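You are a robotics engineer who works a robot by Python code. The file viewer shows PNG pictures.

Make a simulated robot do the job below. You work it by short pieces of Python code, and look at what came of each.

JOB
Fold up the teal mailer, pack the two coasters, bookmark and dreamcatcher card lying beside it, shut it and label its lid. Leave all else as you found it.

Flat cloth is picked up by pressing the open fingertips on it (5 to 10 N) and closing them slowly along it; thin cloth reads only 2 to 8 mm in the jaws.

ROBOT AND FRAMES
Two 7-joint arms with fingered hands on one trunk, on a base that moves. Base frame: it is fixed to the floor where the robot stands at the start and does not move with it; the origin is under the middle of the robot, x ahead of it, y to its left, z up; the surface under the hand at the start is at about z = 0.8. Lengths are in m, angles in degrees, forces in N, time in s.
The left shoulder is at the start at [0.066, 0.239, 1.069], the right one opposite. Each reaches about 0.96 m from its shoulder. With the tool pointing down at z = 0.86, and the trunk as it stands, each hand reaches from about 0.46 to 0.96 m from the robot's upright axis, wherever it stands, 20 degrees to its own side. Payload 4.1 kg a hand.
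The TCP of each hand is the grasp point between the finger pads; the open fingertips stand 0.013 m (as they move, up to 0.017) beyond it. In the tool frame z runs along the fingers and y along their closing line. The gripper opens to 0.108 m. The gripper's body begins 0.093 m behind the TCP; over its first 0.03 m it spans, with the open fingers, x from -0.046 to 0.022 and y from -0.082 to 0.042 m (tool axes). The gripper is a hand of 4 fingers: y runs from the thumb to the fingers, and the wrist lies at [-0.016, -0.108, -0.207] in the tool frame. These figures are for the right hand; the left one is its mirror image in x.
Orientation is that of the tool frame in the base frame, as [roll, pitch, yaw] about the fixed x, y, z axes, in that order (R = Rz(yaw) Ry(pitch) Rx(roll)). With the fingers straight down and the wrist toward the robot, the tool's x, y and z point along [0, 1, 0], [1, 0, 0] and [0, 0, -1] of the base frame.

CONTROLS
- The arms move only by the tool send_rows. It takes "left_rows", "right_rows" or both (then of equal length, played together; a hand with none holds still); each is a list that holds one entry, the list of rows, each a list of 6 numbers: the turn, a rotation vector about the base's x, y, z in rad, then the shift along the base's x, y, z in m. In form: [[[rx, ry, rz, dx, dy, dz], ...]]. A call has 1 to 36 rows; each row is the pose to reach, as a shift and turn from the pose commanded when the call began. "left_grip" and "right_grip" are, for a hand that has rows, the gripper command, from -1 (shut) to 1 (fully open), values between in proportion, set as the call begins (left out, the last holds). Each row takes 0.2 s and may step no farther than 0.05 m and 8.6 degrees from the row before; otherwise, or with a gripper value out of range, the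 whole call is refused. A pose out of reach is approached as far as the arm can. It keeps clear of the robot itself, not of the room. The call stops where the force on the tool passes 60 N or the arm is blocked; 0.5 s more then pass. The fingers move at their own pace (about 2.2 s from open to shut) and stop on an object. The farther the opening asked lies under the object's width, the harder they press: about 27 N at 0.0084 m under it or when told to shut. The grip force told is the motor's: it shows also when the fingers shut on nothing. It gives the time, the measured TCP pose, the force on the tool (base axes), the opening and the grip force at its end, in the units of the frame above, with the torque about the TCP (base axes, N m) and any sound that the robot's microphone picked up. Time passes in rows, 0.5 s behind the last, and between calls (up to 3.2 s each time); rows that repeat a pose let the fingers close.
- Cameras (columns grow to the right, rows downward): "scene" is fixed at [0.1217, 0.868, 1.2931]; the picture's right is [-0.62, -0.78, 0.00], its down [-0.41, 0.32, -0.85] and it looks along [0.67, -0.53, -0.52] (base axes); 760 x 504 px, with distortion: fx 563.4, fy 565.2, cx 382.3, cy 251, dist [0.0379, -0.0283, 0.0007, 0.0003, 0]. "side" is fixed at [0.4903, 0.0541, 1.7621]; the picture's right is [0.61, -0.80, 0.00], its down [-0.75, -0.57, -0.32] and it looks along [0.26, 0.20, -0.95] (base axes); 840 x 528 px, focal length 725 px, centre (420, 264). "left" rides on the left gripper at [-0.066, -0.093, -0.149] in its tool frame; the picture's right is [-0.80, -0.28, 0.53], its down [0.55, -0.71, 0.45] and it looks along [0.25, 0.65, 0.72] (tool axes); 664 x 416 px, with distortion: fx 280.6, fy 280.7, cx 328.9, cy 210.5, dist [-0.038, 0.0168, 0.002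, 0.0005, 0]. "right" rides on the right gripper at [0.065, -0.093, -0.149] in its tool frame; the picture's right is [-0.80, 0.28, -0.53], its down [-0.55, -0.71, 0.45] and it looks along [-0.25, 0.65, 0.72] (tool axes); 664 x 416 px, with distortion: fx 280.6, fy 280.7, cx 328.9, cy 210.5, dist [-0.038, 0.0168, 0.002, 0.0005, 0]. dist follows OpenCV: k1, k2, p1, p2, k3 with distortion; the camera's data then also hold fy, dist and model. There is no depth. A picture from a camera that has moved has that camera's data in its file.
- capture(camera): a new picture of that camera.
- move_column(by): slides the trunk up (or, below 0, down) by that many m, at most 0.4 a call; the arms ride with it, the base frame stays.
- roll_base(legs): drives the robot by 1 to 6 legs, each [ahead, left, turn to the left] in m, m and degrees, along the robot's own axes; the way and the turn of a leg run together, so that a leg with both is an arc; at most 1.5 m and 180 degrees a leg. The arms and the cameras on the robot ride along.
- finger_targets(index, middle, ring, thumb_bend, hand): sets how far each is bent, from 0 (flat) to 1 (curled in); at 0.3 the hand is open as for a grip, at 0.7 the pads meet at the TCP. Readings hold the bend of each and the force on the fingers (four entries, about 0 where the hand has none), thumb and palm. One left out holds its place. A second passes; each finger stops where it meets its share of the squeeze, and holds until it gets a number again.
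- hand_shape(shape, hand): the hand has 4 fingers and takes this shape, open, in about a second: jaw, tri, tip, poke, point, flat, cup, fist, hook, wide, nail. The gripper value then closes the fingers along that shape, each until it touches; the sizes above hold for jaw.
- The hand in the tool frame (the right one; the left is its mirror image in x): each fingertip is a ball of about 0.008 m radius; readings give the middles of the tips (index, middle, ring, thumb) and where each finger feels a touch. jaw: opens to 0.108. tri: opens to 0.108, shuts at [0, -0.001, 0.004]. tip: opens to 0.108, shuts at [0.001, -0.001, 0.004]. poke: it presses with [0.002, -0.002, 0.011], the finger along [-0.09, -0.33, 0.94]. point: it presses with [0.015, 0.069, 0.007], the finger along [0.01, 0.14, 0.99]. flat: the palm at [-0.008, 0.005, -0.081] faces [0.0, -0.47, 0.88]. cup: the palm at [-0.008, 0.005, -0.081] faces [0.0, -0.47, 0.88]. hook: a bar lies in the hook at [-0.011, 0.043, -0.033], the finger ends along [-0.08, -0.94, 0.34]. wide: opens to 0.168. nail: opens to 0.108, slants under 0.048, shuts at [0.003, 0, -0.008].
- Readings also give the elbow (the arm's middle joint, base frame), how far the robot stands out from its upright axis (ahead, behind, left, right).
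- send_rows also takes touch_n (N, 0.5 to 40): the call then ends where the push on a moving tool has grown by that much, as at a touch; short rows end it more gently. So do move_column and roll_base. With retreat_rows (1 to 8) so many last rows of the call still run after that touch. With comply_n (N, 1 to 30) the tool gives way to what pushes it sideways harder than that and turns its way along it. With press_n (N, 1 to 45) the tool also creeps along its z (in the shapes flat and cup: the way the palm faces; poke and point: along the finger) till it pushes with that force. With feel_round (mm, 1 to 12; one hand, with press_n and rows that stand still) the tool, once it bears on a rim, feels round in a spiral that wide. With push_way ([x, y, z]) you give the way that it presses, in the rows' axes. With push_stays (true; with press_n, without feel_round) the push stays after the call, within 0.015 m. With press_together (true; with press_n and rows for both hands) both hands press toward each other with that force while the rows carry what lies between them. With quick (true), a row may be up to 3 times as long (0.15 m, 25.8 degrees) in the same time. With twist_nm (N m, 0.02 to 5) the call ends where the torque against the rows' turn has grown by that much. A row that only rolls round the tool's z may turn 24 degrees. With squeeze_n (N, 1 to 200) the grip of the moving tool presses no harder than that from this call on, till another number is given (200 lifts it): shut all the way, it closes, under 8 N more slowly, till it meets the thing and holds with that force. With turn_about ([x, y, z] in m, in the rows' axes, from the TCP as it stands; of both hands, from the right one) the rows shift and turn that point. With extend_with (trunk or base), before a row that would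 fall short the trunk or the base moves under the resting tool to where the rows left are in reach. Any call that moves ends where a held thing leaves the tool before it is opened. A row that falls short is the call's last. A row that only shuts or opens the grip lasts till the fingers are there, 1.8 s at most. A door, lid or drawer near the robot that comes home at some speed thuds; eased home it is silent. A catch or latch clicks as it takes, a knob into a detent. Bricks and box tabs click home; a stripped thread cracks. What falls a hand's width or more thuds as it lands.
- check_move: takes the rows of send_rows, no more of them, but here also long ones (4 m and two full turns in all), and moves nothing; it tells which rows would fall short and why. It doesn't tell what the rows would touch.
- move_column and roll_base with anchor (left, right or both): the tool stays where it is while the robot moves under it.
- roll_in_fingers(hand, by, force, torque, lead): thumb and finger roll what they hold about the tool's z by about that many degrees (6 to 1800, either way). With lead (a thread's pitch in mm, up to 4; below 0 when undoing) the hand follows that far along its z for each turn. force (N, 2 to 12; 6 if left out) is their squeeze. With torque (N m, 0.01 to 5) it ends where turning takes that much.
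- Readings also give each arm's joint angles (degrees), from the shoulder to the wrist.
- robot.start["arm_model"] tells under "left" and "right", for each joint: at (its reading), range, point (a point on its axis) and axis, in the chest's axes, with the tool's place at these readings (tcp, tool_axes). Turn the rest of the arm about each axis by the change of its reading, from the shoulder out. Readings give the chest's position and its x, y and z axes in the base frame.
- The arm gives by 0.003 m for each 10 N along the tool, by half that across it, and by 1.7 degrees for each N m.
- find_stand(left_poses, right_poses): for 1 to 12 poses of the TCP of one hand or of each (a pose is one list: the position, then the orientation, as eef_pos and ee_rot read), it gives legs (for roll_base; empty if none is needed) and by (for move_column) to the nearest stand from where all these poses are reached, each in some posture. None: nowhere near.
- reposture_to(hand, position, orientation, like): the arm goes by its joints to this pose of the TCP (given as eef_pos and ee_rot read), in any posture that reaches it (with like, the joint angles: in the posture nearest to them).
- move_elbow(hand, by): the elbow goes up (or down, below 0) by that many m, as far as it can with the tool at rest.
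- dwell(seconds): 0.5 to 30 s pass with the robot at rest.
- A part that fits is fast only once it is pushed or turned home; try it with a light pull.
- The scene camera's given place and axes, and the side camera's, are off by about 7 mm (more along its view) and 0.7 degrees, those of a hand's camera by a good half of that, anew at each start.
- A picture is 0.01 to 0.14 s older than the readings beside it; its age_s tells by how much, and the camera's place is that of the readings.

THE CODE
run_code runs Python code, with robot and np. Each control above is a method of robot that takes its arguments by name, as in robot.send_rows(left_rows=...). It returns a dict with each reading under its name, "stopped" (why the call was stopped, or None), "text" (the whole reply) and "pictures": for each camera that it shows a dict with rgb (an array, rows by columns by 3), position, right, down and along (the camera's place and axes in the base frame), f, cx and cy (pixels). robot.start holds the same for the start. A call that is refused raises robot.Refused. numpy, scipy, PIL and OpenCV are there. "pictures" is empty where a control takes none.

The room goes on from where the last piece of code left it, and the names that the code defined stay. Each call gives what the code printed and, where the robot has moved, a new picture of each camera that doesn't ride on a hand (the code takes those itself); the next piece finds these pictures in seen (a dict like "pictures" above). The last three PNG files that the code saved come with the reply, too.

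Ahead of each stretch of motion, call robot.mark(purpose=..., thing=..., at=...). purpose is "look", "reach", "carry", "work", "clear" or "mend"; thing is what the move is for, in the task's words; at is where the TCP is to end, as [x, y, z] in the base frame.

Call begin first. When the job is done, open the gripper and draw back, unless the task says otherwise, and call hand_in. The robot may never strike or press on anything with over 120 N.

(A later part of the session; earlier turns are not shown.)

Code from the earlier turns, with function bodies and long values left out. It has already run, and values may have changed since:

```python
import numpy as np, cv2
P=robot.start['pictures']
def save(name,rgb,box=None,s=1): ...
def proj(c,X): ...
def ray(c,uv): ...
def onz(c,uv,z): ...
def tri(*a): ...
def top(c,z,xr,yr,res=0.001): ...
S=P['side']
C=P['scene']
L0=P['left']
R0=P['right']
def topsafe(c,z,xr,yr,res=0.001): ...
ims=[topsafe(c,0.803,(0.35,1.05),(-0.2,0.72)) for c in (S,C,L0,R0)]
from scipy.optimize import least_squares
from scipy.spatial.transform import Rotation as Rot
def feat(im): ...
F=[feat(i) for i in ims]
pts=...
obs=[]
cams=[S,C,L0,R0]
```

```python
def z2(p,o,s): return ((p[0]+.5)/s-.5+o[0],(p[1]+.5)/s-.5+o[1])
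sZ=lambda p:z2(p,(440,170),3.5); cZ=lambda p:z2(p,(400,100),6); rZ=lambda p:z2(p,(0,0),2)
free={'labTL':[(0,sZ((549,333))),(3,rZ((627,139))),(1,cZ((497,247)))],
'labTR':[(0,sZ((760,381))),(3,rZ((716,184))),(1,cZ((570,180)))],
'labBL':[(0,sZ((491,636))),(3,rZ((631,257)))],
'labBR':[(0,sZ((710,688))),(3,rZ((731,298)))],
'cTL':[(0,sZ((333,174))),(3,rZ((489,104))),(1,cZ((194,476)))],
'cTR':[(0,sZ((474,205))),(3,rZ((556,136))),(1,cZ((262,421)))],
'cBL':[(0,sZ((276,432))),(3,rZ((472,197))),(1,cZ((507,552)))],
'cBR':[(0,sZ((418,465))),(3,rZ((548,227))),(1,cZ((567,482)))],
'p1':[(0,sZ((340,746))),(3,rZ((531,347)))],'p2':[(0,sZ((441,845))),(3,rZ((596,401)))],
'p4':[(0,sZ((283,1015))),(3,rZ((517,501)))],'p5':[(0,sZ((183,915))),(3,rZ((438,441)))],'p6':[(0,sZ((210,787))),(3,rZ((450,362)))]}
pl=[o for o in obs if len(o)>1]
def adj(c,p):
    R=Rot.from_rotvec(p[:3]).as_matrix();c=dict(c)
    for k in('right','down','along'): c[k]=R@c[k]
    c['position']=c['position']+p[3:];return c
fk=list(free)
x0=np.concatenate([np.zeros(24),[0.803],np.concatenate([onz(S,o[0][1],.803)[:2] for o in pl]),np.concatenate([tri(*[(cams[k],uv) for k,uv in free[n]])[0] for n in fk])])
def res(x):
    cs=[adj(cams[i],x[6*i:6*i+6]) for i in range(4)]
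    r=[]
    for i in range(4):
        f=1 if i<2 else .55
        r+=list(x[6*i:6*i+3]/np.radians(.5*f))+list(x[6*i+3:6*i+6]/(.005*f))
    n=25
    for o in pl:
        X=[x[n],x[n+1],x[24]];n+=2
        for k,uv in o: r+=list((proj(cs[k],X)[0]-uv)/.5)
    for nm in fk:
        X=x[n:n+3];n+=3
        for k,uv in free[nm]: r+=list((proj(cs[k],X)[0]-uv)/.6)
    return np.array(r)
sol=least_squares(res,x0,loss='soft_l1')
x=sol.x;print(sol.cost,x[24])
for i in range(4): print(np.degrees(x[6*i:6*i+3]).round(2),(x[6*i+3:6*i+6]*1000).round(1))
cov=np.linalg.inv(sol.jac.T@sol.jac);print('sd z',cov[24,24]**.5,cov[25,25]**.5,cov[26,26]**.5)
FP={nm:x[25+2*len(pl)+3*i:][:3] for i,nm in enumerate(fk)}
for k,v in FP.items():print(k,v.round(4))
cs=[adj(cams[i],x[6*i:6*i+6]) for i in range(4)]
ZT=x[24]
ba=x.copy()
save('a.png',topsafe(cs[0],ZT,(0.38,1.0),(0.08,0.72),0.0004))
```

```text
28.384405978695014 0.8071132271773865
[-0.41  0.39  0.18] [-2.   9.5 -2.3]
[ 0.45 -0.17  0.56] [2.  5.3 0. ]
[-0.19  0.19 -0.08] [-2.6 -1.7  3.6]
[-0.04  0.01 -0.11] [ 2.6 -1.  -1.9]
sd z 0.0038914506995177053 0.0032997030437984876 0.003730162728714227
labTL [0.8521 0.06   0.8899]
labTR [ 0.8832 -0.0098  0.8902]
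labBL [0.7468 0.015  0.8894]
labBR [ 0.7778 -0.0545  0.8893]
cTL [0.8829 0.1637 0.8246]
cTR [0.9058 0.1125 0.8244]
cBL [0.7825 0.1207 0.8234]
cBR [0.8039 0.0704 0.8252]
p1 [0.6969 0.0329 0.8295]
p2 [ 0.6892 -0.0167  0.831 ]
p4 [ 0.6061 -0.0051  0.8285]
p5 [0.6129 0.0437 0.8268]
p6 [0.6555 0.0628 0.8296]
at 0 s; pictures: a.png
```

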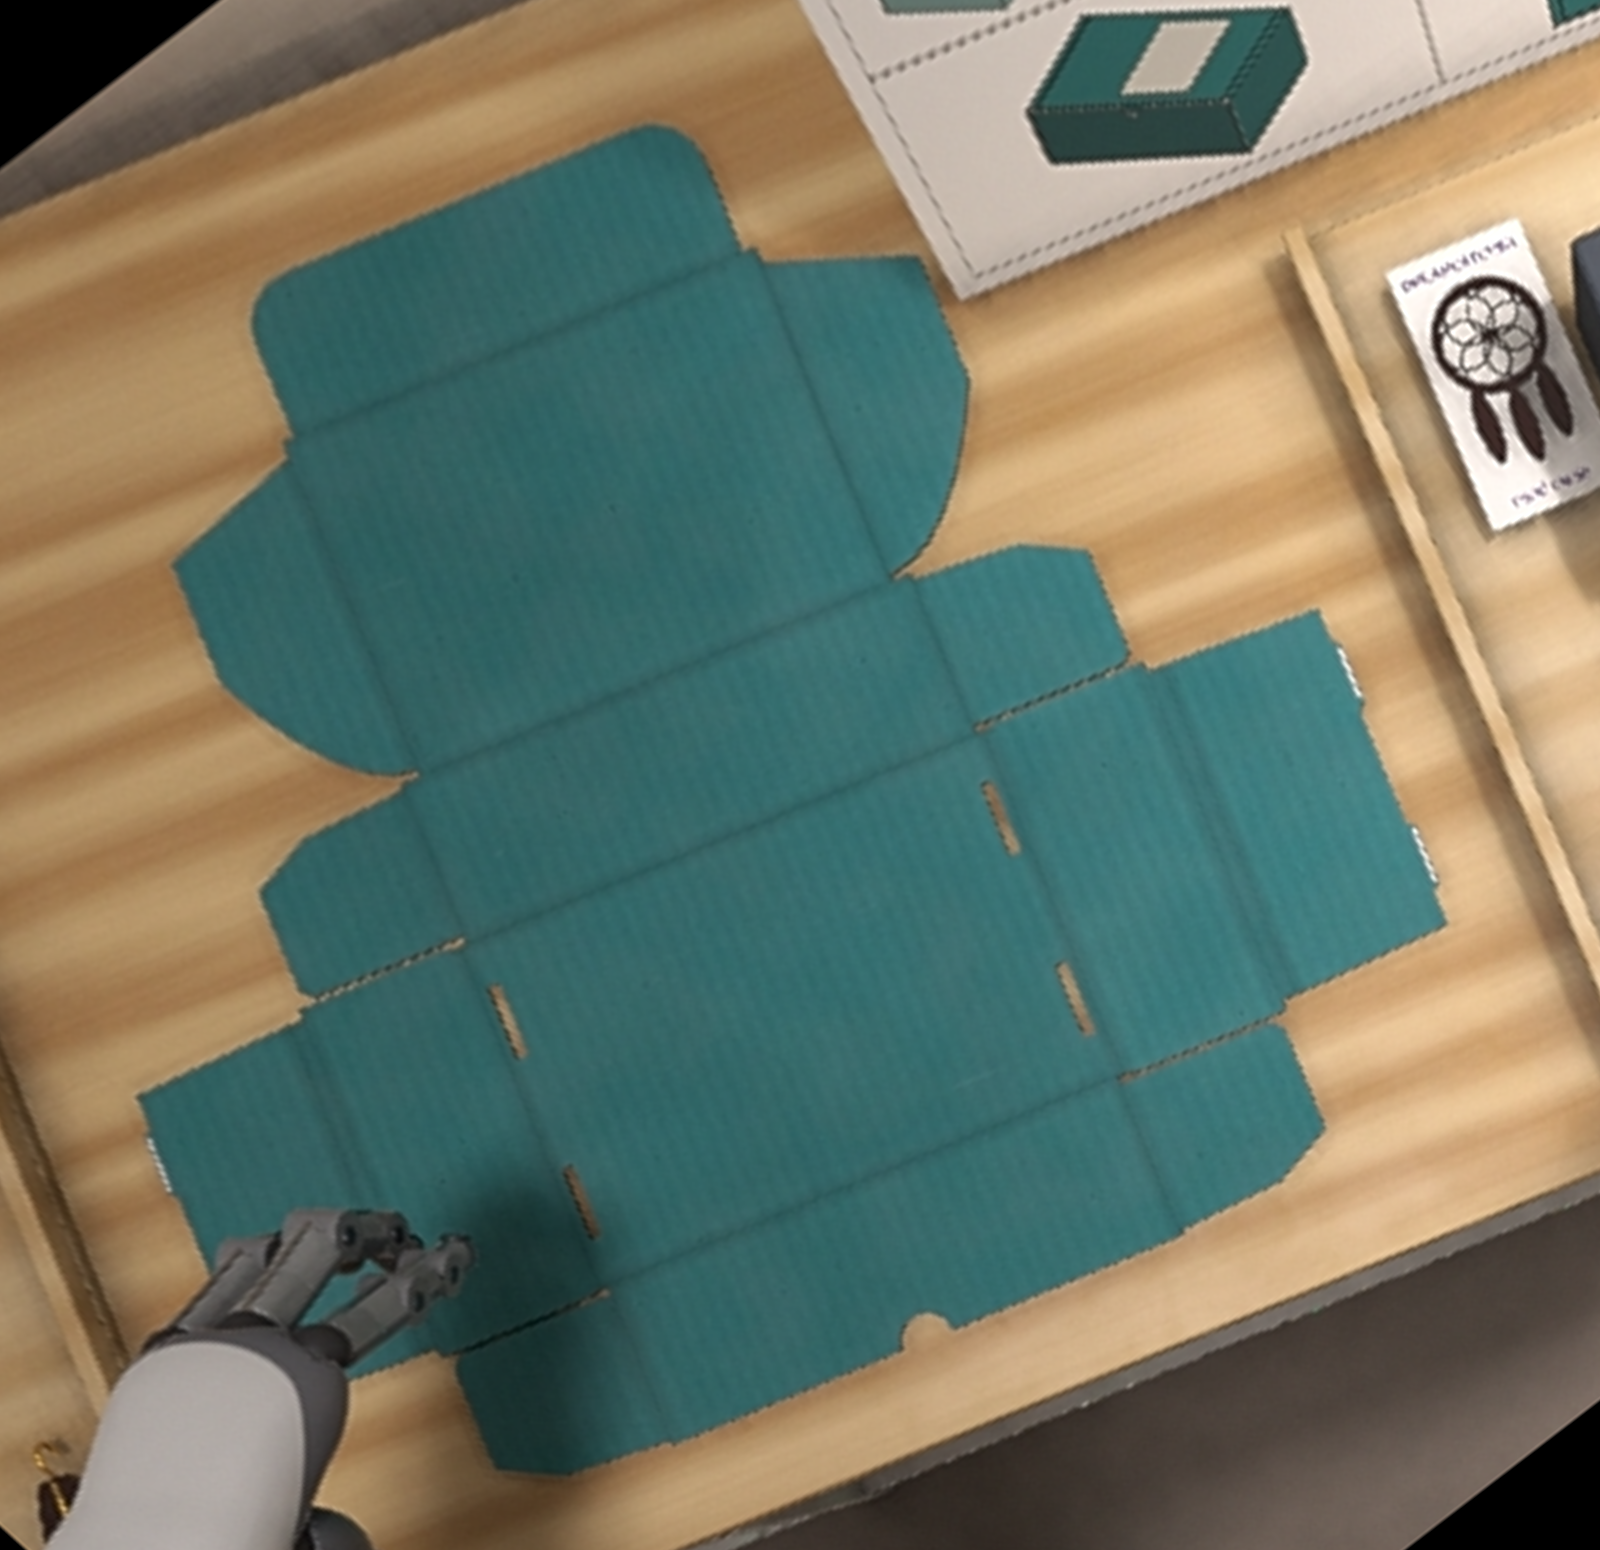

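```python
BO=np.array([0.596,0.4028,ZT]);BA=np.radians(22.5)
def RB(): return Rot.from_euler('z',BA).as_matrix()
def B2W(p): return BO+np.asarray(p,float)@RB().T
def W2B(p): return (np.asarray(p,float)-BO)@RB()
def btop(c,h,ur,vr,res=0.0005,grid=0.05):
    us=np.arange(ur[1],ur[0],-res);vs=np.arange(vr[1],vr[0],-res)
    V,U=np.meshgrid(vs,us)
    pts=B2W(np.stack([U.ravel(),V.ravel(),np.full(U.size,h)],-1))
    d=pts-c['position'];zz=d@c['along'];ok=(zz>0.02)&(np.hypot(d@c['right'],d@c['down'])<1.7*zz)
    uv=proj(c,pts);uv[~ok]=-10
    uv=uv.reshape(U.shape+(2,)).astype(np.float32)
    im=cv2.remap(np.asarray(c['rgb']),uv[...,0],uv[...,1],cv2.INTER_CUBIC).copy()
    if grid:
        o=im.copy()
        for g in np.arange(np.ceil(ur[0]/grid),ur[1]/grid):
            r=int(round((ur[1]-g*grid)/res));cv2.line(o,(0,r),(im.shape[1],r),(255,255,0),1);cv2.putText(im,f'{g*grid*1000:.0f}',(2,r-3),0,.5,(255,0,0),1)
        for g in np.arange(np.ceil(vr[0]/grid),vr[1]/grid):
            r=int(round((vr[1]-g*grid)/res));cv2.line(o,(r,0),(r,im.shape[0]),(255,255,0),1);cv2.putText(im,f'{g*grid*1000:.0f}',(r+2,14),0,.5,(255,0,0),1)
        im=cv2.addWeighted(im,.7,o,.3,0)
    return im
save('a.png',btop(cs[0],0,(-0.22,0.45),(-0.35,0.35),0.0005))
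save('b.png',btop(cs[0],0.015,(-0.22,0.3),(-0.7,-0.25),0.0004))
save('c.png',btop(cs[1],0.0,(-0.25,0.55),(-0.3,0.6),0.0007))
for k,v in FP.items():print(k,W2B(v).round(4))
print(W2B([0,0,0]))
```

```text
labTL [ 0.1054 -0.4148  0.0828]
labTR [ 0.1074 -0.4911  0.0831]
labBL [-0.0091 -0.416   0.0823]
labBR [-0.0071 -0.4921  0.0822]
cTL [ 0.1736 -0.3307  0.0175]
cTR [ 0.1751 -0.3868  0.0173]
cBL [ 0.0644 -0.332   0.0162]
cBR [ 0.0648 -0.3866  0.0181]
p1 [-0.0484 -0.3804  0.0224]
p2 [-0.0744 -0.4232  0.0239]
p4 [-0.1467 -0.3808  0.0214]
p5 [-0.1218 -0.3382  0.0197]
p6 [-0.0752 -0.3369  0.0225]
[-0.70477709 -0.14405935 -0.80711323]
at 0 s; pictures: a.png, b.png, c.png
```

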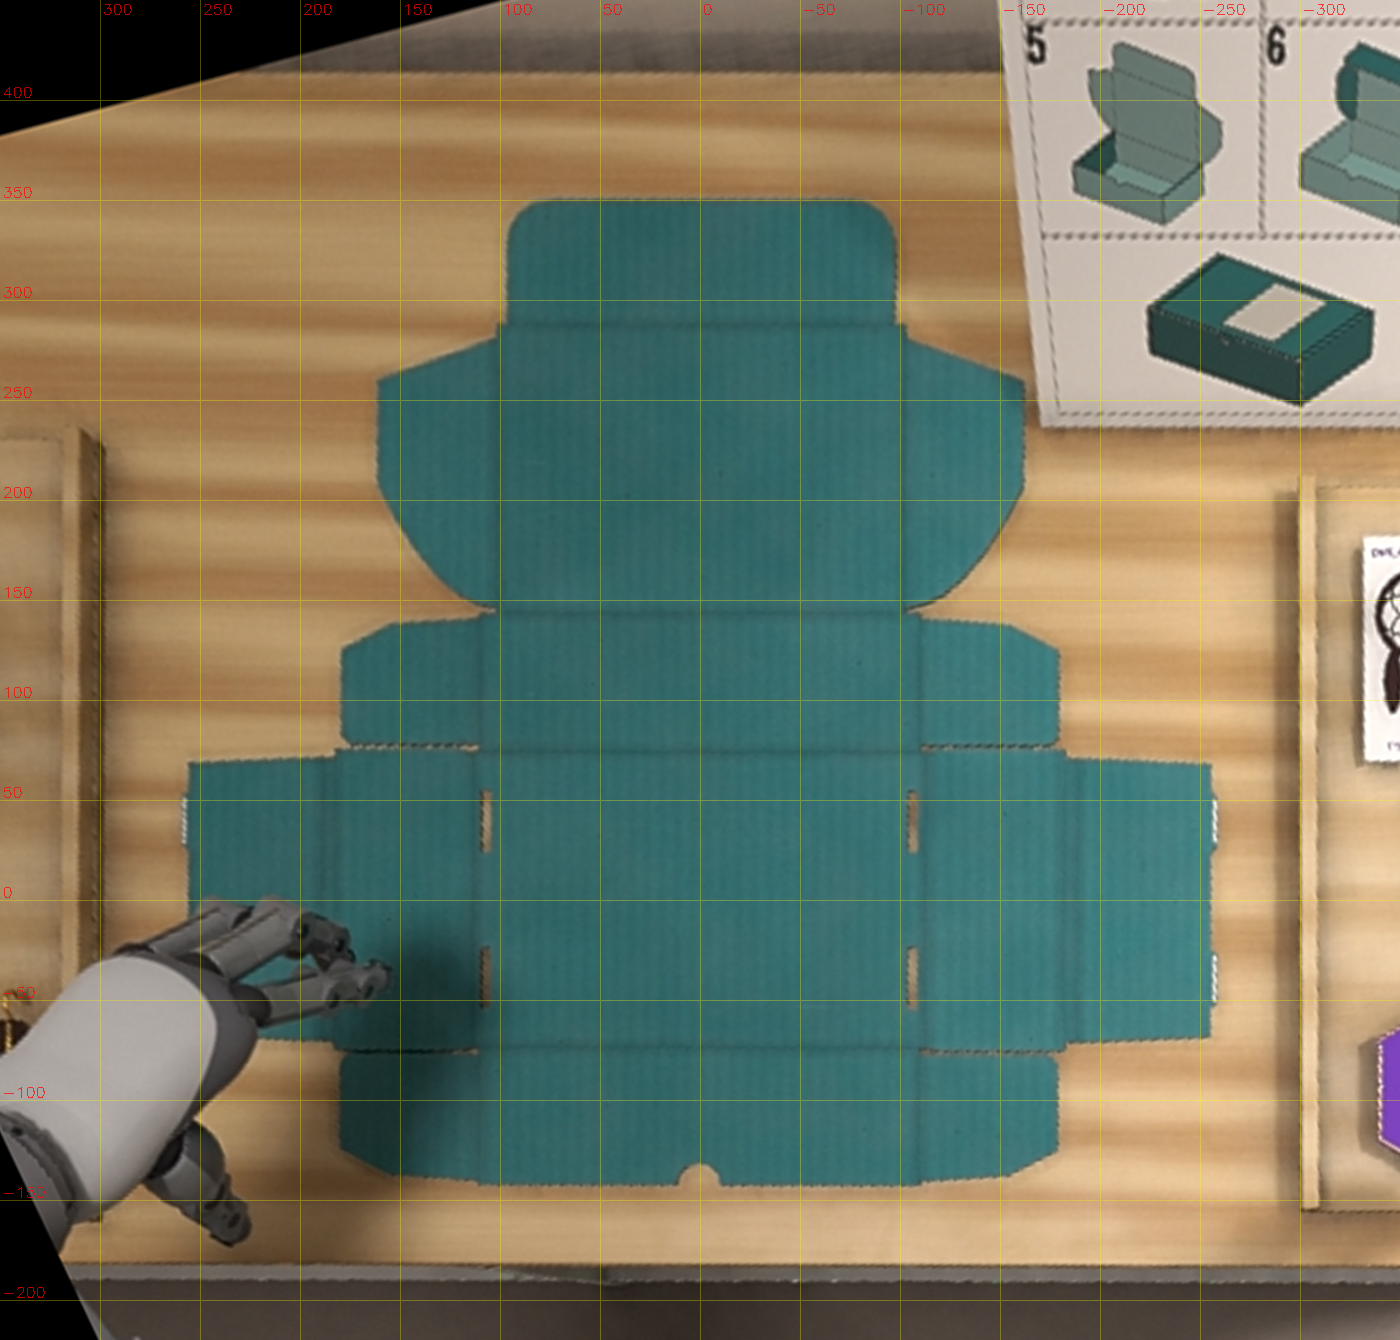

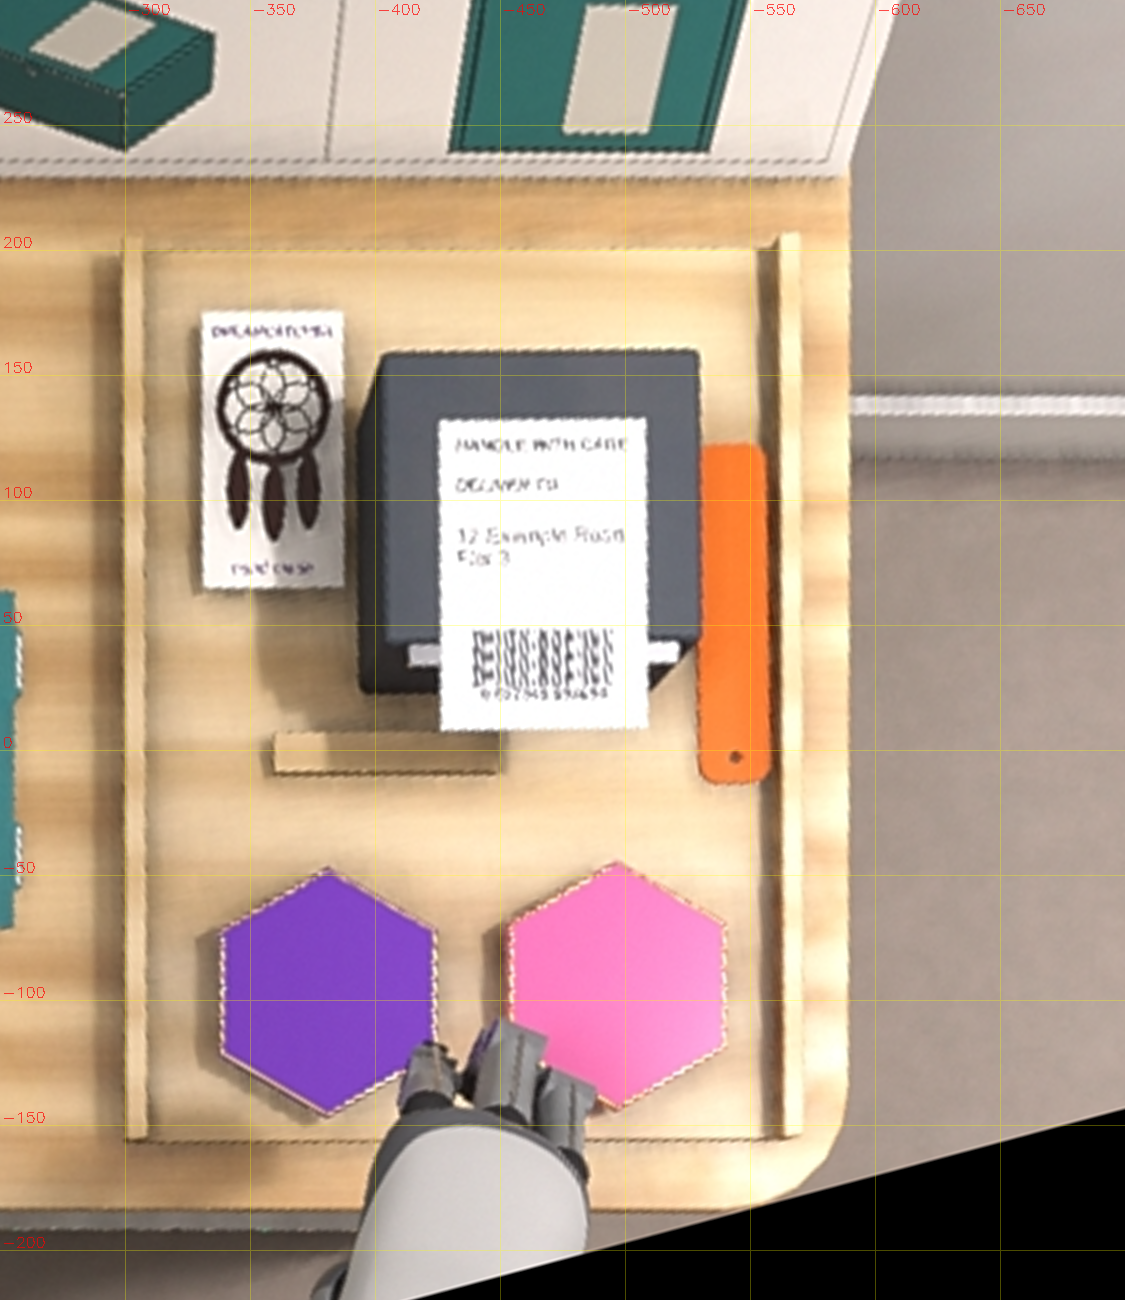

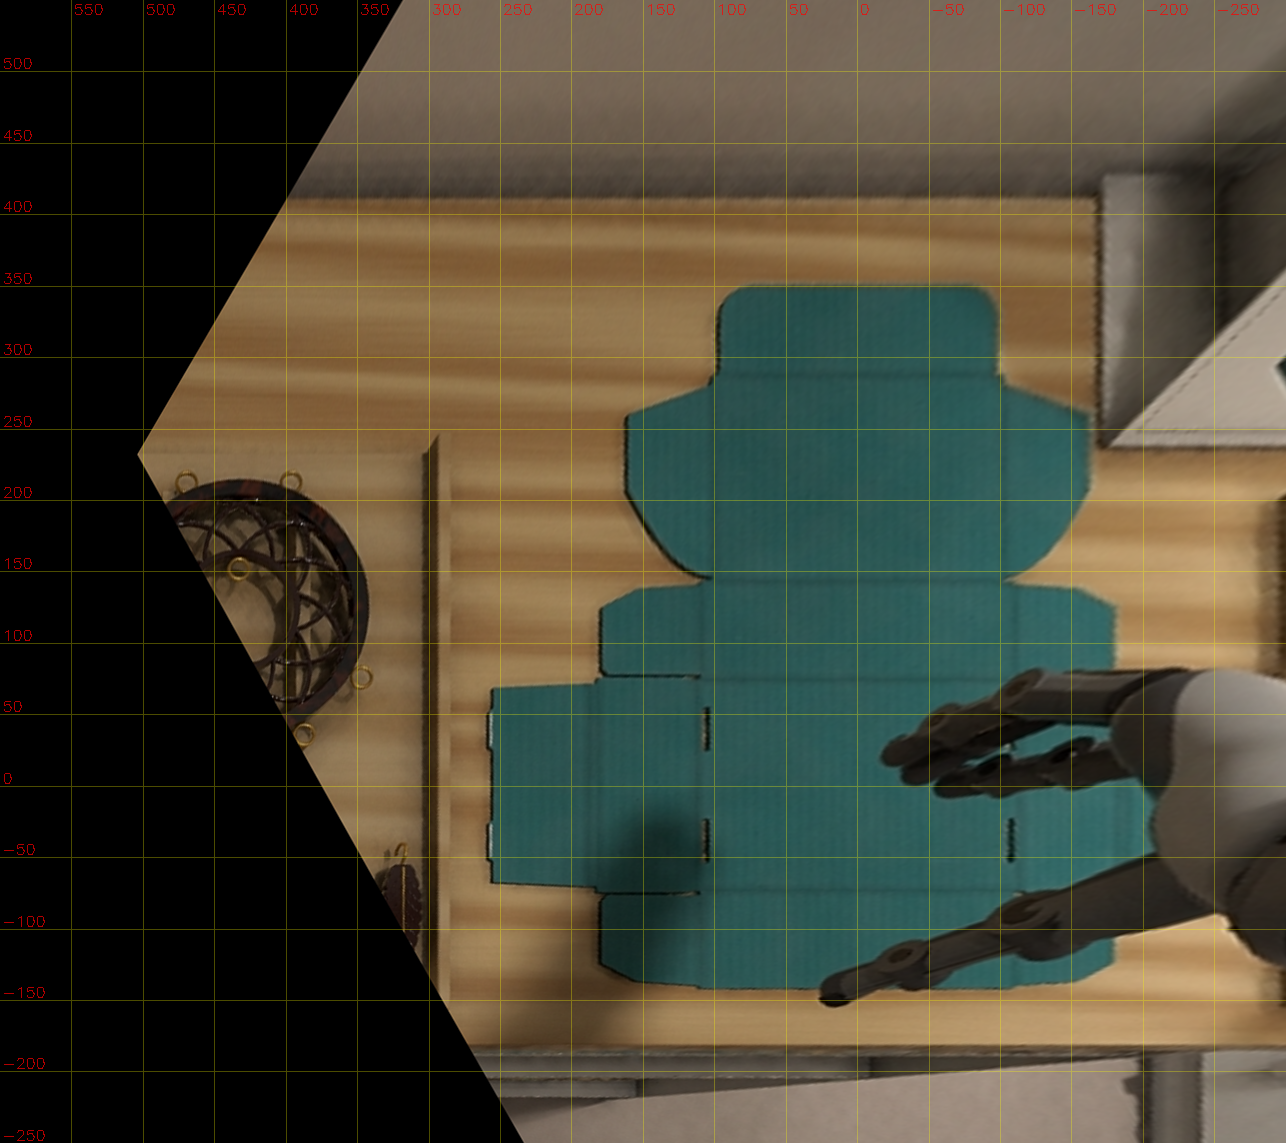

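```python
AM=robot.start['arm_model']
def fk_(side,q):
    m=AM[side];R=np.eye(3);t=np.zeros(3);pts=[]
    for i in range(7):
        a=np.array(m['axis'][i]);a=a/np.linalg.norm(a);p=np.array(m['point'][i])
        pts.append((R@p+t,R@a))
        Ri=Rot.from_rotvec(a*np.radians(q[i]-m['at'][i])).as_matrix()
        t=R@(p-Ri@p)+t;R=R@Ri
    return R@np.array(m['tcp'])+t,R@np.array(m['tool_axes']).T,pts
def ik(side,p,R,q0=None,n=60):
    m=AM[side];lo,hi=np.array(m['range']).T;lo=lo+2;hi=hi-2
    q=np.array(m['at'] if q0 is None else q0,float)
    for it in range(n):
        pp,RR,pts=fk_(side,q)
        e=np.concatenate([p-pp,0.25*Rot.from_matrix(R@RR.T).as_rotvec()])
        if np.linalg.norm(e)<3e-4:break
        J=np.array([np.concatenate([np.cross(a,pp-o),0.25*a]) for o,a in pts]).T
        w=np.ones(7)
        for _ in range(2):
            Jw=J*w
            dq=w*(Jw.T@np.linalg.solve(Jw@Jw.T+1e-3*np.eye(6),e))
            w=np.where(((q<=lo+1e-6)&(dq<0))|((q>=hi-1e-6)&(dq>0)),0,w)
        dq=np.degrees(dq);dq*=min(1,15/max(1e-9,np.abs(dq).max()))
        q=np.clip(q+dq,lo,hi)
    return q,np.linalg.norm(e)
Rdown=np.array([[0,1,0],[1,0,0],[0,0,-1.]]).T
def ori(psi=0,tilt=0,lean=0):
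    # box frame. psi: yaw of tool y from +u ; tilt>0: tool z tips toward tool y ; lean>0: tool z tips toward tool x
    return Rot.from_euler('z',psi,degrees=True).as_matrix()@Rot.from_euler('y',-tilt,degrees=True).as_matrix()@Rot.from_euler('x',lean,degrees=True).as_matrix()@Rdown
print(ori(0,20,0)[:,2],ori(0,0,20)[:,2])
def test(stand,dz,poses):
    out=[]
    for side,p,o in poses:
        pc=np.array(p)/1000+np.array([0,0,ZT])-np.array([stand[0],stand[1],1.0674+dz])
        best=None
        for q0 in ([30,40,0,100,0,-30,0],None):
            if q0 is not None and side=='left': q0=[30,40,0,100,0,-30,0]
            q,e=ik(side,pc,ori(*o),q0)
            if best is None or e<best[1]-1e-3:best=(q,e)
        out.append(best)
    return out
poses=[('right',(-160,-30,10),(0,25,0)),('right',(-80,-220,10),(0,25,0)),('right',(360,-30,10),(0,-10,0)),('right',(0,-260,10),(90,20,0)),('right',(0,-50,10),(90,0,0)),('right',(100,-180,10),(90,20,0)),('right',(-95,-495,10),(0,0,0)),('right',(120,-360,10),(90,0,0)),('right',(120,-360,10),(-60,0,0)),('right',(0,-450,85),(0,90,0)),('right',(0,-30,75),(0,70,0)),
('left',(0,0,10),(0,0,0)),('left',(0,0,10),(-90,0,0)),('left',(0,260,10),(-90,20,0)),('left',(-80,220,10),(0,25,0)),('left',(360,30,10),(0,-10,0))]
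for st in [(-0.62,-0.05),(-0.56,-0.05)]:
  for dz in (0,0.12,0.22):
    o=test(st,dz,poses);print(st,dz,[round(e*1000) for q,e in o])
for p,(q,e) in zip(poses,test((-0.6,-0.05),0.12,poses)):print(p,q.round(0),round(e,4))
im=np.hstack([cv2.resize(R0['rgb'][320:410,270:370],None,fx=8,fy=8,interpolation=cv2.INTER_CUBIC),cv2.resize(R0['rgb'][150:240,310:410],None,fx=8,fy=8,interpolation=cv2.INTER_CUBIC)])
save('a.png',im)
save('b.png',C['rgb'],(400,170,600,370),6)
save('c.png',C['rgb'],(280,340,500,460),7)
```

```text
[ 0.34202014  0.         -0.93969262] [ 0.          0.34202014 -0.93969262]
(-0.62, -0.05) 0 [0, 0, 102, 0, 0, 0, 0, 0, 0, 0, 0, 0, 0, 0, 0, 83]
(-0.62, -0.05) 0.12 [0, 0, 118, 0, 0, 0, 0, 0, 0, 0, 0, 0, 0, 0, 0, 99]
(-0.62, -0.05) 0.22 [0, 0, 145, 0, 0, 2, 0, 13, 0, 0, 0, 0, 0, 0, 0, 123]
(-0.56, -0.05) 0 [0, 15, 56, 0, 0, 0, 0, 0, 0, 0, 0, 0, 0, 0, 21, 38]
(-0.56, -0.05) 0.12 [0, 0, 73, 0, 0, 0, 0, 0, 0, 0, 0, 0, 0, 0, 0, 52]
(-0.56, -0.05) 0.22 [0, 0, 96, 0, 0, 0, 0, 0, 0, 0, 0, 0, 0, 0, 0, 77]
('right', (-160, -30, 10), (0, 25, 0)) [-19. -13. -50. 116. -57. -59.  37.] 0.0
('right', (-80, -220, 10), (0, 25, 0)) [ -9.  -1. -24. 127. -23. -60.  19.] 0.0
('right', (360, -30, 10), (0, -10, 0)) [  81.   -4. -104.    9.   93.  -38.   40.] 0.1016
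('right', (0, -260, 10), (90, 20, 0)) [ 46.  58. -52.  89. 125. -57. -73.] 0.0002
('right', (0, -50, 10), (90, 0, 0)) [ 55.  34. -59.  97.  80. -61. -27.] 0.0003
('right', (100, -180, 10), (90, 20, 0)) [ 57.  39. -53.  64. 122. -63. -75.] 0.0001
('right', (-95, -495, 10), (0, 0, 0)) [ -2.  39.   3. 124.  32. -81.  18.] 0.0
('right', (120, -360, 10), (90, 0, 0)) [ 62.  46. -56.  54. 112. -75. -79.] 0.0002
('right', (120, -360, 10), (-60, 0, 0)) [ 43. -10.  22.  70. -48. -85.  52.] 0.0
('right', (0, -450, 85), (0, 90, 0)) [-4. 12.  4. 93.  6. 38.  7.] 0.0002
('right', (0, -30, 75), (0, 70, 0)) [-11. -21. -26. 110.  70.  12. -99.] 0.0003
('left', (0, 0, 10), (0, 0, 0)) [ 21.  -6. -26. 104. -15. -93.  29.] 0.0001
('left', (0, 0, 10), (-90, 0, 0)) [ 54.  40. -59.  99.  84. -60. -31.] 0.0001
('left', (0, 260, 10), (-90, 20, 0)) [ 50.  64. -60.  77. 140. -65. -90.] 0.0003
('left', (-80, 220, 10), (0, 25, 0)) [-10.  10. -12. 130.  -7. -59.  16.] 0.0001
('left', (360, 30, 10), (0, -10, 0)) [ 79.   3. -98.   9.  94. -39.  31.] 0.0834
at 0 s; pictures: a.png, b.png, c.png
```

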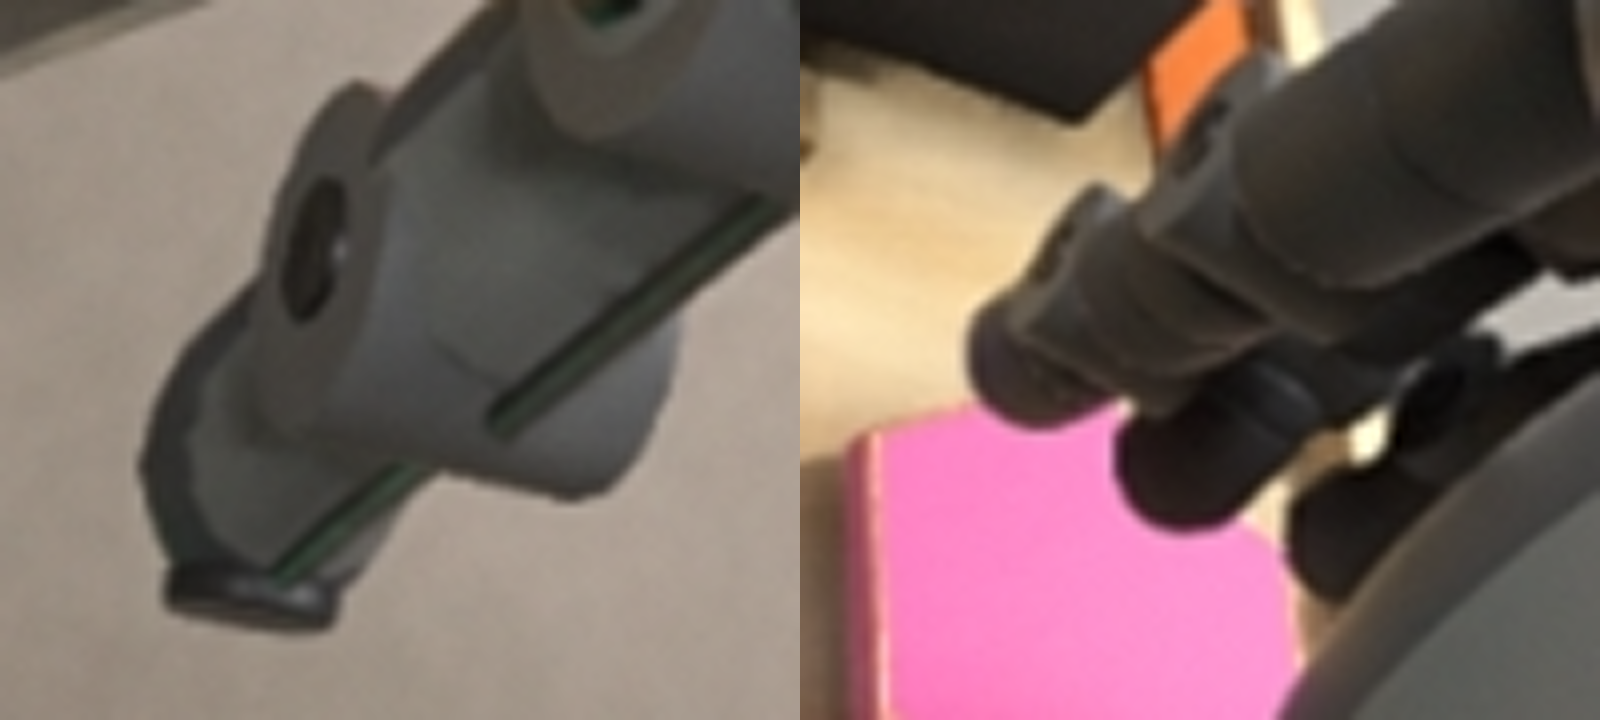

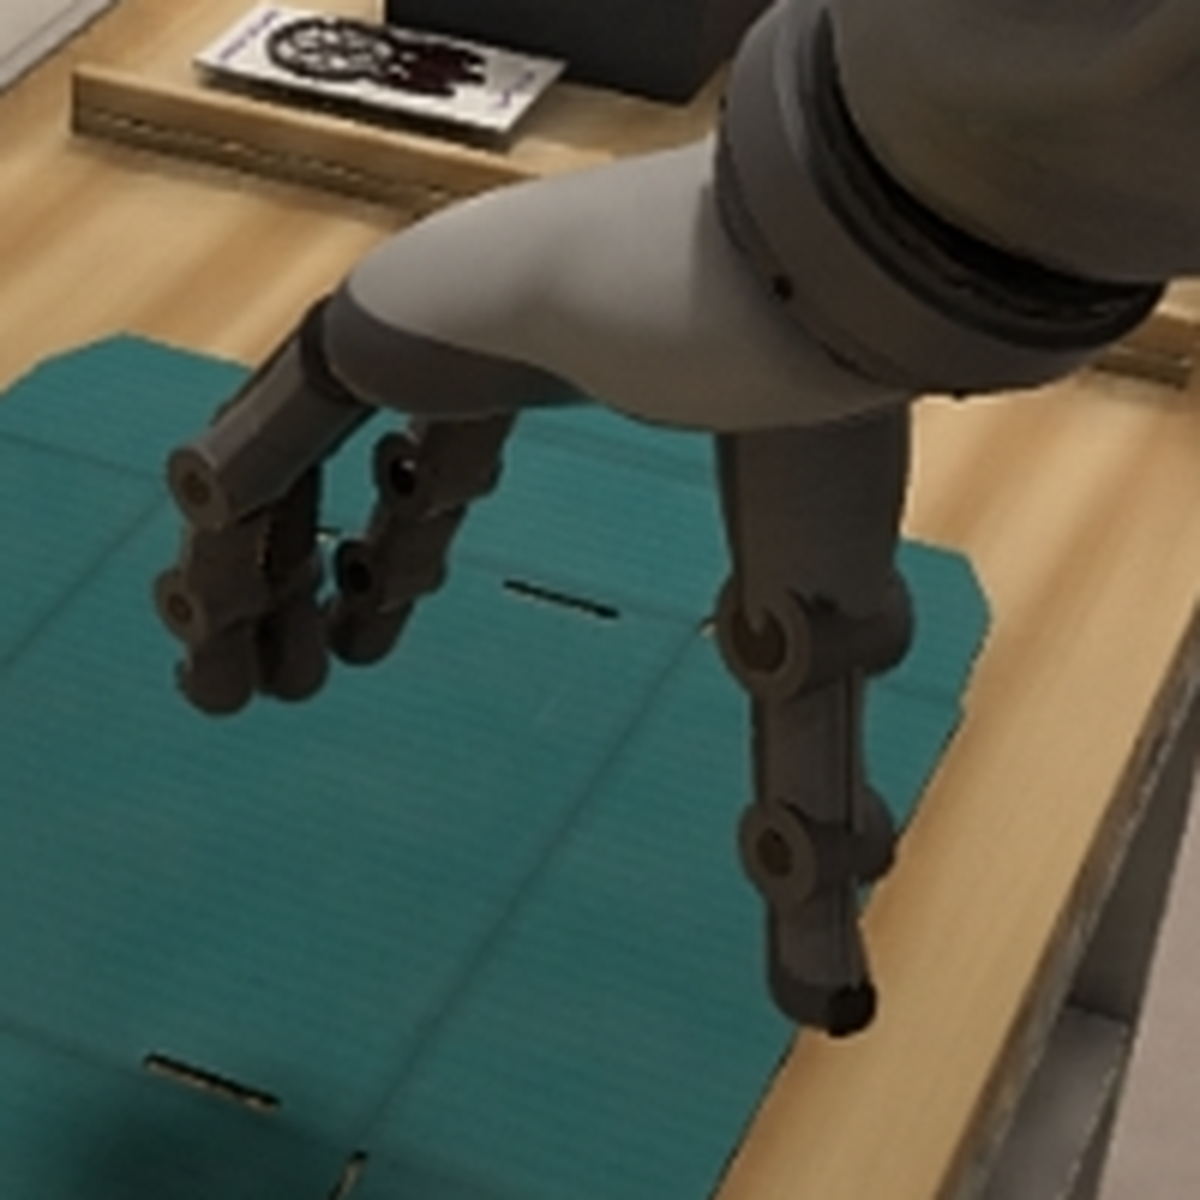

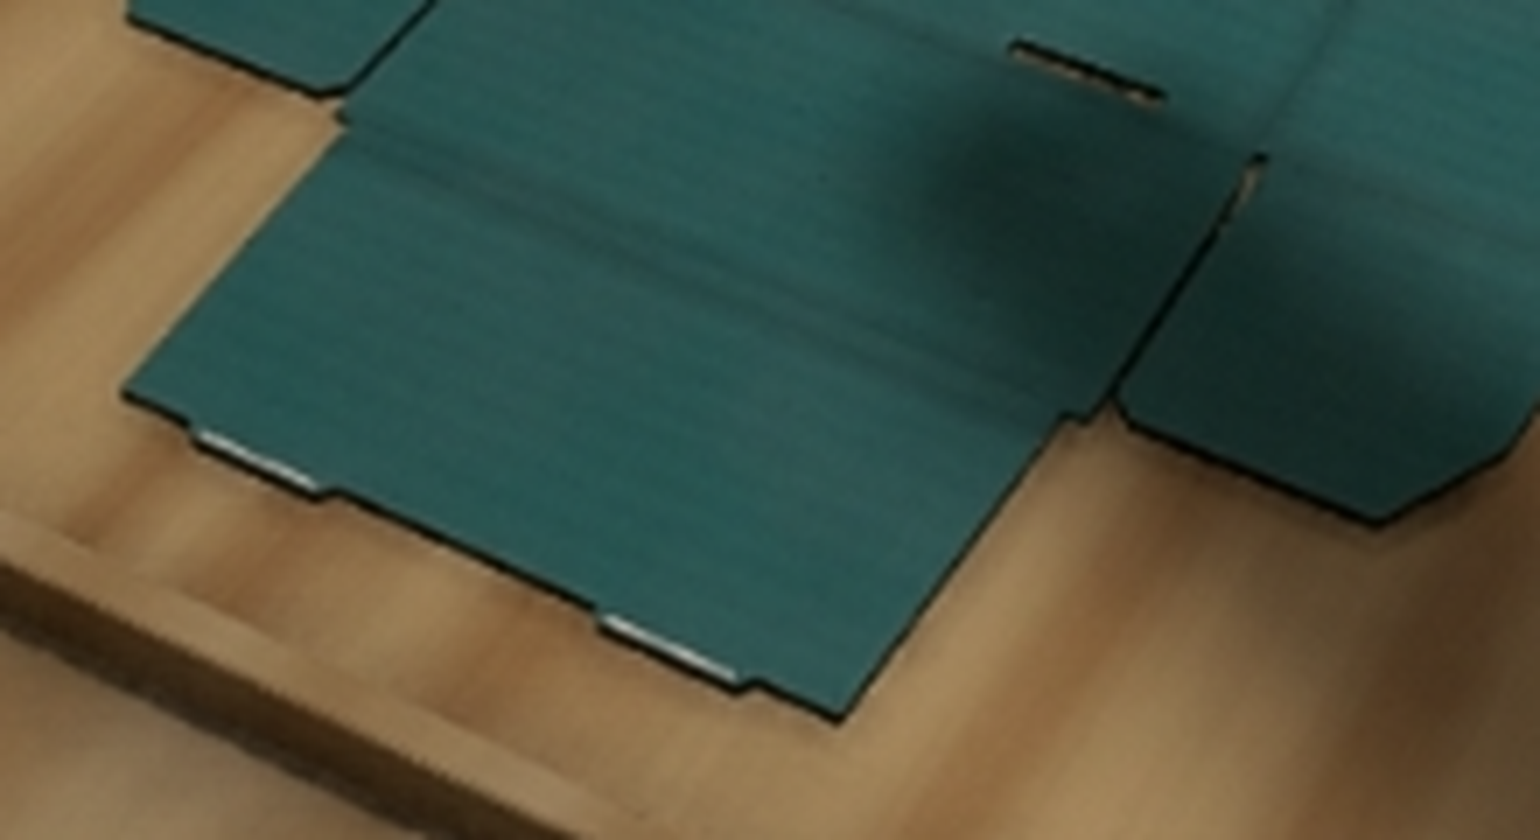

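```python
ST={'r':robot.start}
def upd(r):
    ST['r']=r;return r
def pose(side,r=None):
    r=r or ST['r']
    return np.array(r[side+'_eef_pos']),Rot.from_euler('xyz',r[side+'_ee_rot'],degrees=True).as_matrix()
def tips(side,r=None):
    r=r or ST['r'];p,R=pose(side,r)
    return W2B(p+np.array(r[side+'_fingertips'])@R.T)*1000
def show(r=None,sides=('left','right')):
    r=r or ST['r']
    print('t',r['time'],'stopped:',r['stopped'])
    for s in sides:
        p,R=pose(s,r)
        e=Rot.from_matrix(RB().T@R@Rdown.T).as_euler('ZYX',degrees=True)
        print(s,'tcp',(W2B(p)*1000).round(1),'ori',np.array([e[0],-e[1],e[2]]).round(1),'F',(np.array(r[s+'_contact_force'])@RB()).round(1),'w',r[s+'_gripper_width'],'gf',r[s+'_gripper_force'],r[s+'_shape'],'ff',r[s+'_finger forces'])
        print('   tips',tips(s,r).round(1).tolist(),'q',r[s+'_joint angles'])
    for l in r['text'].split('\n'):
        if any(k in l for k in('sound','touch','hear','short','click','micro')):print('  >>',l)
tgt=B2W([-0.60,-0.04,0]);x0,y0,h0=robot.start['robot x, y, heading']
th=np.radians(22.5-h0);d=Rot.from_euler('z',-(np.radians(h0)+th/2)).apply([tgt[0]-x0,tgt[1]-y0,0])/np.sinc(th/2/np.pi)
print(tgt,d)
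robot.mark(purpose='reach',thing='teal mailer',at=B2W([0.02,0.06,0.01]).tolist())
r=upd(robot.move_column(by=0.10));print(r['stopped'])
r=upd(robot.roll_base(legs=[[float(d[0]),float(d[1]),float(np.degrees(th))]]))
print(r['text']);show()
```

```text
[0.05697962 0.13623476 0.80711323] [0.08659678 0.12156757 0.        ]
None
time: 4.0
left_eef_pos: [0.2954, 0.7406, 1.0314]
left_ee_rot: [-179.8, 0.1, 111.1]
left_contact_force: [0.7, -0.3, 0.0]
left_wrist_torque: [0.0, 0.01, -0.01]
left_gripper_width: 0.1077
left_gripper_force: 0.0
left_shape: jaw
left_bend: [0.3, 0.3, 0.3, 0.3]
left_finger forces: [0.1, 0.0, 0.0, 0.0, 0.0, 0.1]
left_fingertips: [[-0.0094, 0.0606, 0.0033], [0.0101, 0.0618, 0.0043], [0.028, 0.0616, 0.0], [0.007, -0.0606, 0.002]]
left_joint angles: [-10.8, 71.8, 33.0, 139.2, 71.8, -87.9, 35.0]
left_elbow: [-0.1084, 0.72, 1.0629]
right_eef_pos: [0.5953, 0.3035, 1.0445]
right_ee_rot: [-179.9, 0.1, 111.0]
right_contact_force: [0.5, 0.3, 0.9]
right_wrist_torque: [0.0, 0.0, -0.02]
right_gripper_width: 0.1077
right_gripper_force: 0.2
right_shape: jaw
right_bend: [0.3, 0.3, 0.3, 0.3]
right_finger forces: [0.0, 0.0, 0.0, 0.1, 0.0, 0.0]
right_fingertips: [[0.0091, 0.0604, 0.004], [-0.0102, 0.0622, 0.004], [-0.028, 0.0627, -0.0002], [-0.0071, -0.0611, 0.0021]]
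right_joint angles: [68.8, 34.3, -50.7, 130.3, 48.9, -115.6, 88.3]
right_elbow: [0.6006, -0.0364, 1.0956]
trunk travel left (down, up): [-0.673, 0.267]
robot x, y, heading: [0.0637, 0.1346, 21.2]
stands out: [0.642, 0.289, 0.69, 0.429]
chest position: [0.0643, 0.1373, 1.166]
chest axes: [[0.9336, 0.3582, -0.0029], [-0.3582, 0.9336, -0.0012], [0.0022, 0.0022, 1.0]]
t 4.0 stopped: None
left tcp [-148.4  427.1  224.3] ori [-1.4 -0.2 -0.1] F [ 0.5 -0.5  0. ] w 0.1077 gf 0.0 jaw ff [0.1, 0.0, 0.0, 0.0, 0.0, 0.1]
   tips [[-88.1, 416.2, 220.8], [-86.4, 435.7, 219.8], [-86.2, 453.6, 224.0], [-208.9, 435.6, 222.5]] q [-10.8, 71.8, 33.0, 139.2, 71.8, -87.9, 35.0]
right tcp [-38.6 -91.5 237.4] ori [-1.5 -0.1 -0.1] F [0.6 0.1 0.9] w 0.1077 gf 0.2 jaw ff [0.0, 0.0, 0.0, 0.1, 0.0, 0.0]
   tips [[22.0, -84.0, 233.3], [23.3, -103.3, 233.3], [23.3, -121.1, 237.5], [-99.9, -97.0, 235.4]] q [68.8, 34.3, -50.7, 130.3, 48.9, -115.6, 88.3]
at 4 s; pictures: scene, side
```

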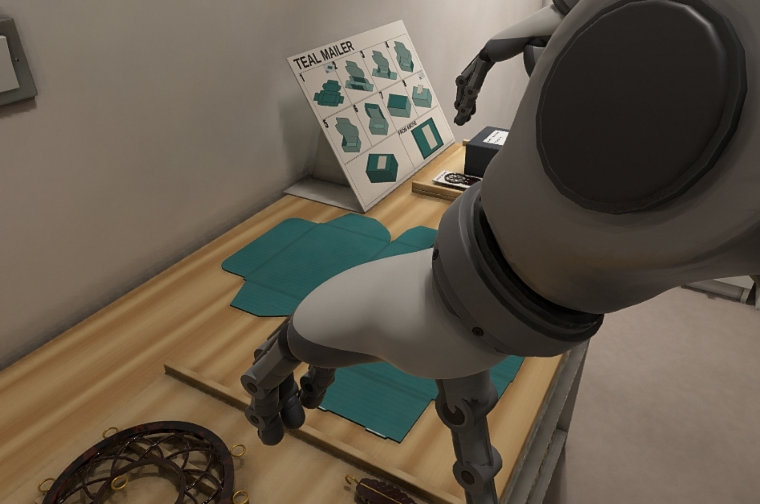

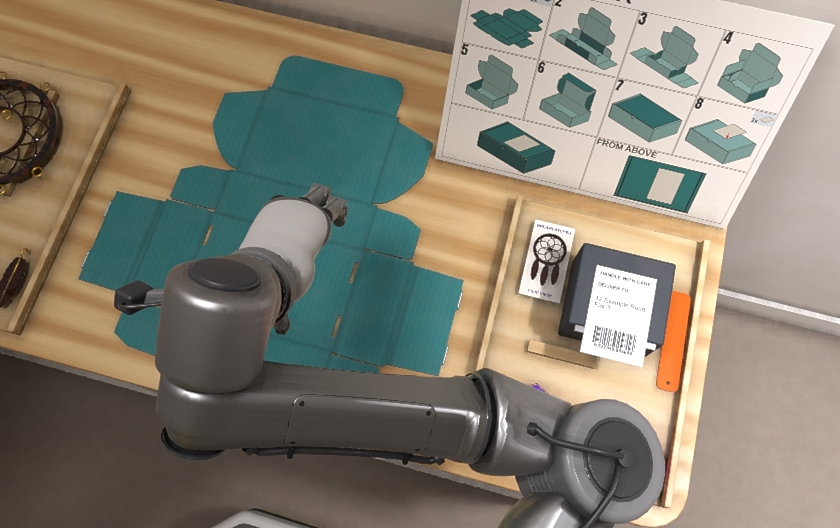

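```python
from scipy.spatial.transform import Slerp
CMD={s:pose(s) for s in('left','right')}
def WP(p,o):
    R=ori(*o) if len(np.shape(o))==1 else np.asarray(o)
    return B2W(np.asarray(p,float)/1000),RB()@R
def at_tip(p,o,off):
    R=ori(*o) if len(np.shape(o))==1 else np.asarray(o)
    return (np.asarray(p,float)-R@np.asarray(off,float),R)
def path(side,wps,step=0.04,ang=7.5):
    p0,R0_=CMD[side];out=[]
    for w in wps:
        p1,R1=WP(w[0],w[1]);st=w[2]/1000 if len(w)>2 else step
        rv=Rot.from_matrix(R1@R0_.T).as_rotvec()
        n=max(1,int(np.ceil(np.linalg.norm(p1-p0)/st-1e-6)),int(np.ceil(np.degrees(np.linalg.norm(rv))/ang-1e-6)))
        for i in range(1,n+1): out.append((p0+(p1-p0)*i/n,Rot.from_rotvec(rv*i/n).as_matrix()@R0_))
        p0,R0_=p1,R1
    return out
def torows(side,ps):
    p0,R0_=CMD[side]
    return [[*map(float,Rot.from_matrix(R@R0_.T).as_rotvec()),*map(float,p-p0)] for p,R in ps]
def gv(w): return float(np.clip(w/108*2-1,-1,1))
def stretch(side,ps,n):
    if len(ps)==n:return ps
    al=[CMD[side]]+ps;out=[]
    for i in range(1,n+1):
        t=i*len(ps)/n;k=min(int(t),len(ps)-1);f=t-k
        (pa,Ra),(pb,Rb)=al[k],al[k+1]
        out.append((pa+(pb-pa)*f,Rot.from_rotvec(f*Rot.from_matrix(Rb@Ra.T).as_rotvec()).as_matrix()@Ra))
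    return out
def go(left=None,right=None,lg=None,rg=None,step=0.04,ang=7.5,check=False,quiet=False,**kw):
    ps={s:path(s,w,step,ang) for s,w in(('left',left),('right',right)) if w}
    n=max(len(p) for p in ps.values())
    ps={s:stretch(s,p,n) for s,p in ps.items()}
    if check:
        a={s+'_rows':[torows(s,p if n<=36 else stretch(s,p,36))] for s,p in ps.items()}
        r=robot.check_move(**a);print(n,'rows:',r['text']);return r
    for i in range(0,n,36):
        a={s+'_rows':[torows(s,p[i:i+36])] for s,p in ps.items()}
        if i==0:
            if lg is not None:a['left_grip']=gv(lg)
            if rg is not None:a['right_grip']=gv(rg)
        r=upd(robot.send_rows(**a,**kw))
        for s,p in ps.items():
            tp=p[i:i+36][-1];m=pose(s,r)
            if r['stopped'] or 'press_n' in kw or 'comply_n' in kw or np.linalg.norm(m[0]-tp[0])>0.008: CMD[s]=m
            else: CMD[s]=tp
        if r['stopped']:break
    if not quiet: show(r,tuple(ps))
    return r
def cur(side):
    p,R=CMD[side];return W2B(p)*1000,RB().T@R
def hcam(side):
    c=dict(robot.capture(camera=side)['pictures'][side])
    i=2 if side=='left' else 3;c0=P[side];c1=cs[i]
    A0=np.array([c0['right'],c0['down'],c0['along']]).T;A1=np.array([c1['right'],c1['down'],c1['along']]).T
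    A=np.array([c['right'],c['down'],c['along']]).T
    An=A@A0.T@A1
    c['position']=c['position']+A@A0.T@(c1['position']-c0['position'])
    c['right'],c['down'],c['along']=An.T
    return c
def fcam(name):
    c=dict(cs[0 if name=='side' else 1]);c['rgb']=robot.capture(camera=name)['pictures'][name]['rgb'];return c
go(left=[((-60,250,150),(-30,0,0)),((20,50,40),(-70,0,0))],check=True)
go(right=[((-130,-50,40),(0,15,0))],check=True)
go(left=[((-60,250,150),(-30,0,0)),((20,50,40),(-70,0,0))],right=[((-130,-50,40),(0,15,0))],check=True)
```

```text
13 rows: every row is in reach
left fingertips at the last pose, as now bent (base frame): [[0.629, 0.405, 0.844], [0.644, 0.417, 0.844], [0.657, 0.429, 0.848], [0.559, 0.506, 0.846]]
6 rows: every row is in reach
right fingertips at the last pose, as now bent (base frame): [[0.547, 0.337, 0.859], [0.555, 0.32, 0.859], [0.561, 0.303, 0.863], [0.444, 0.277, 0.829]]
13 rows: every row is in reach
left fingertips at the last pose, as now bent (base frame): [[0.629, 0.405, 0.844], [0.644, 0.417, 0.844], [0.657, 0.429, 0.848], [0.559, 0.506, 0.846]]
right fingertips at the last pose, as now bent (base frame): [[0.547, 0.337, 0.859], [0.555, 0.32, 0.859], [0.561, 0.303, 0.863], [0.444, 0.277, 0.829]]
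at 4 s; pictures: scene, side
```

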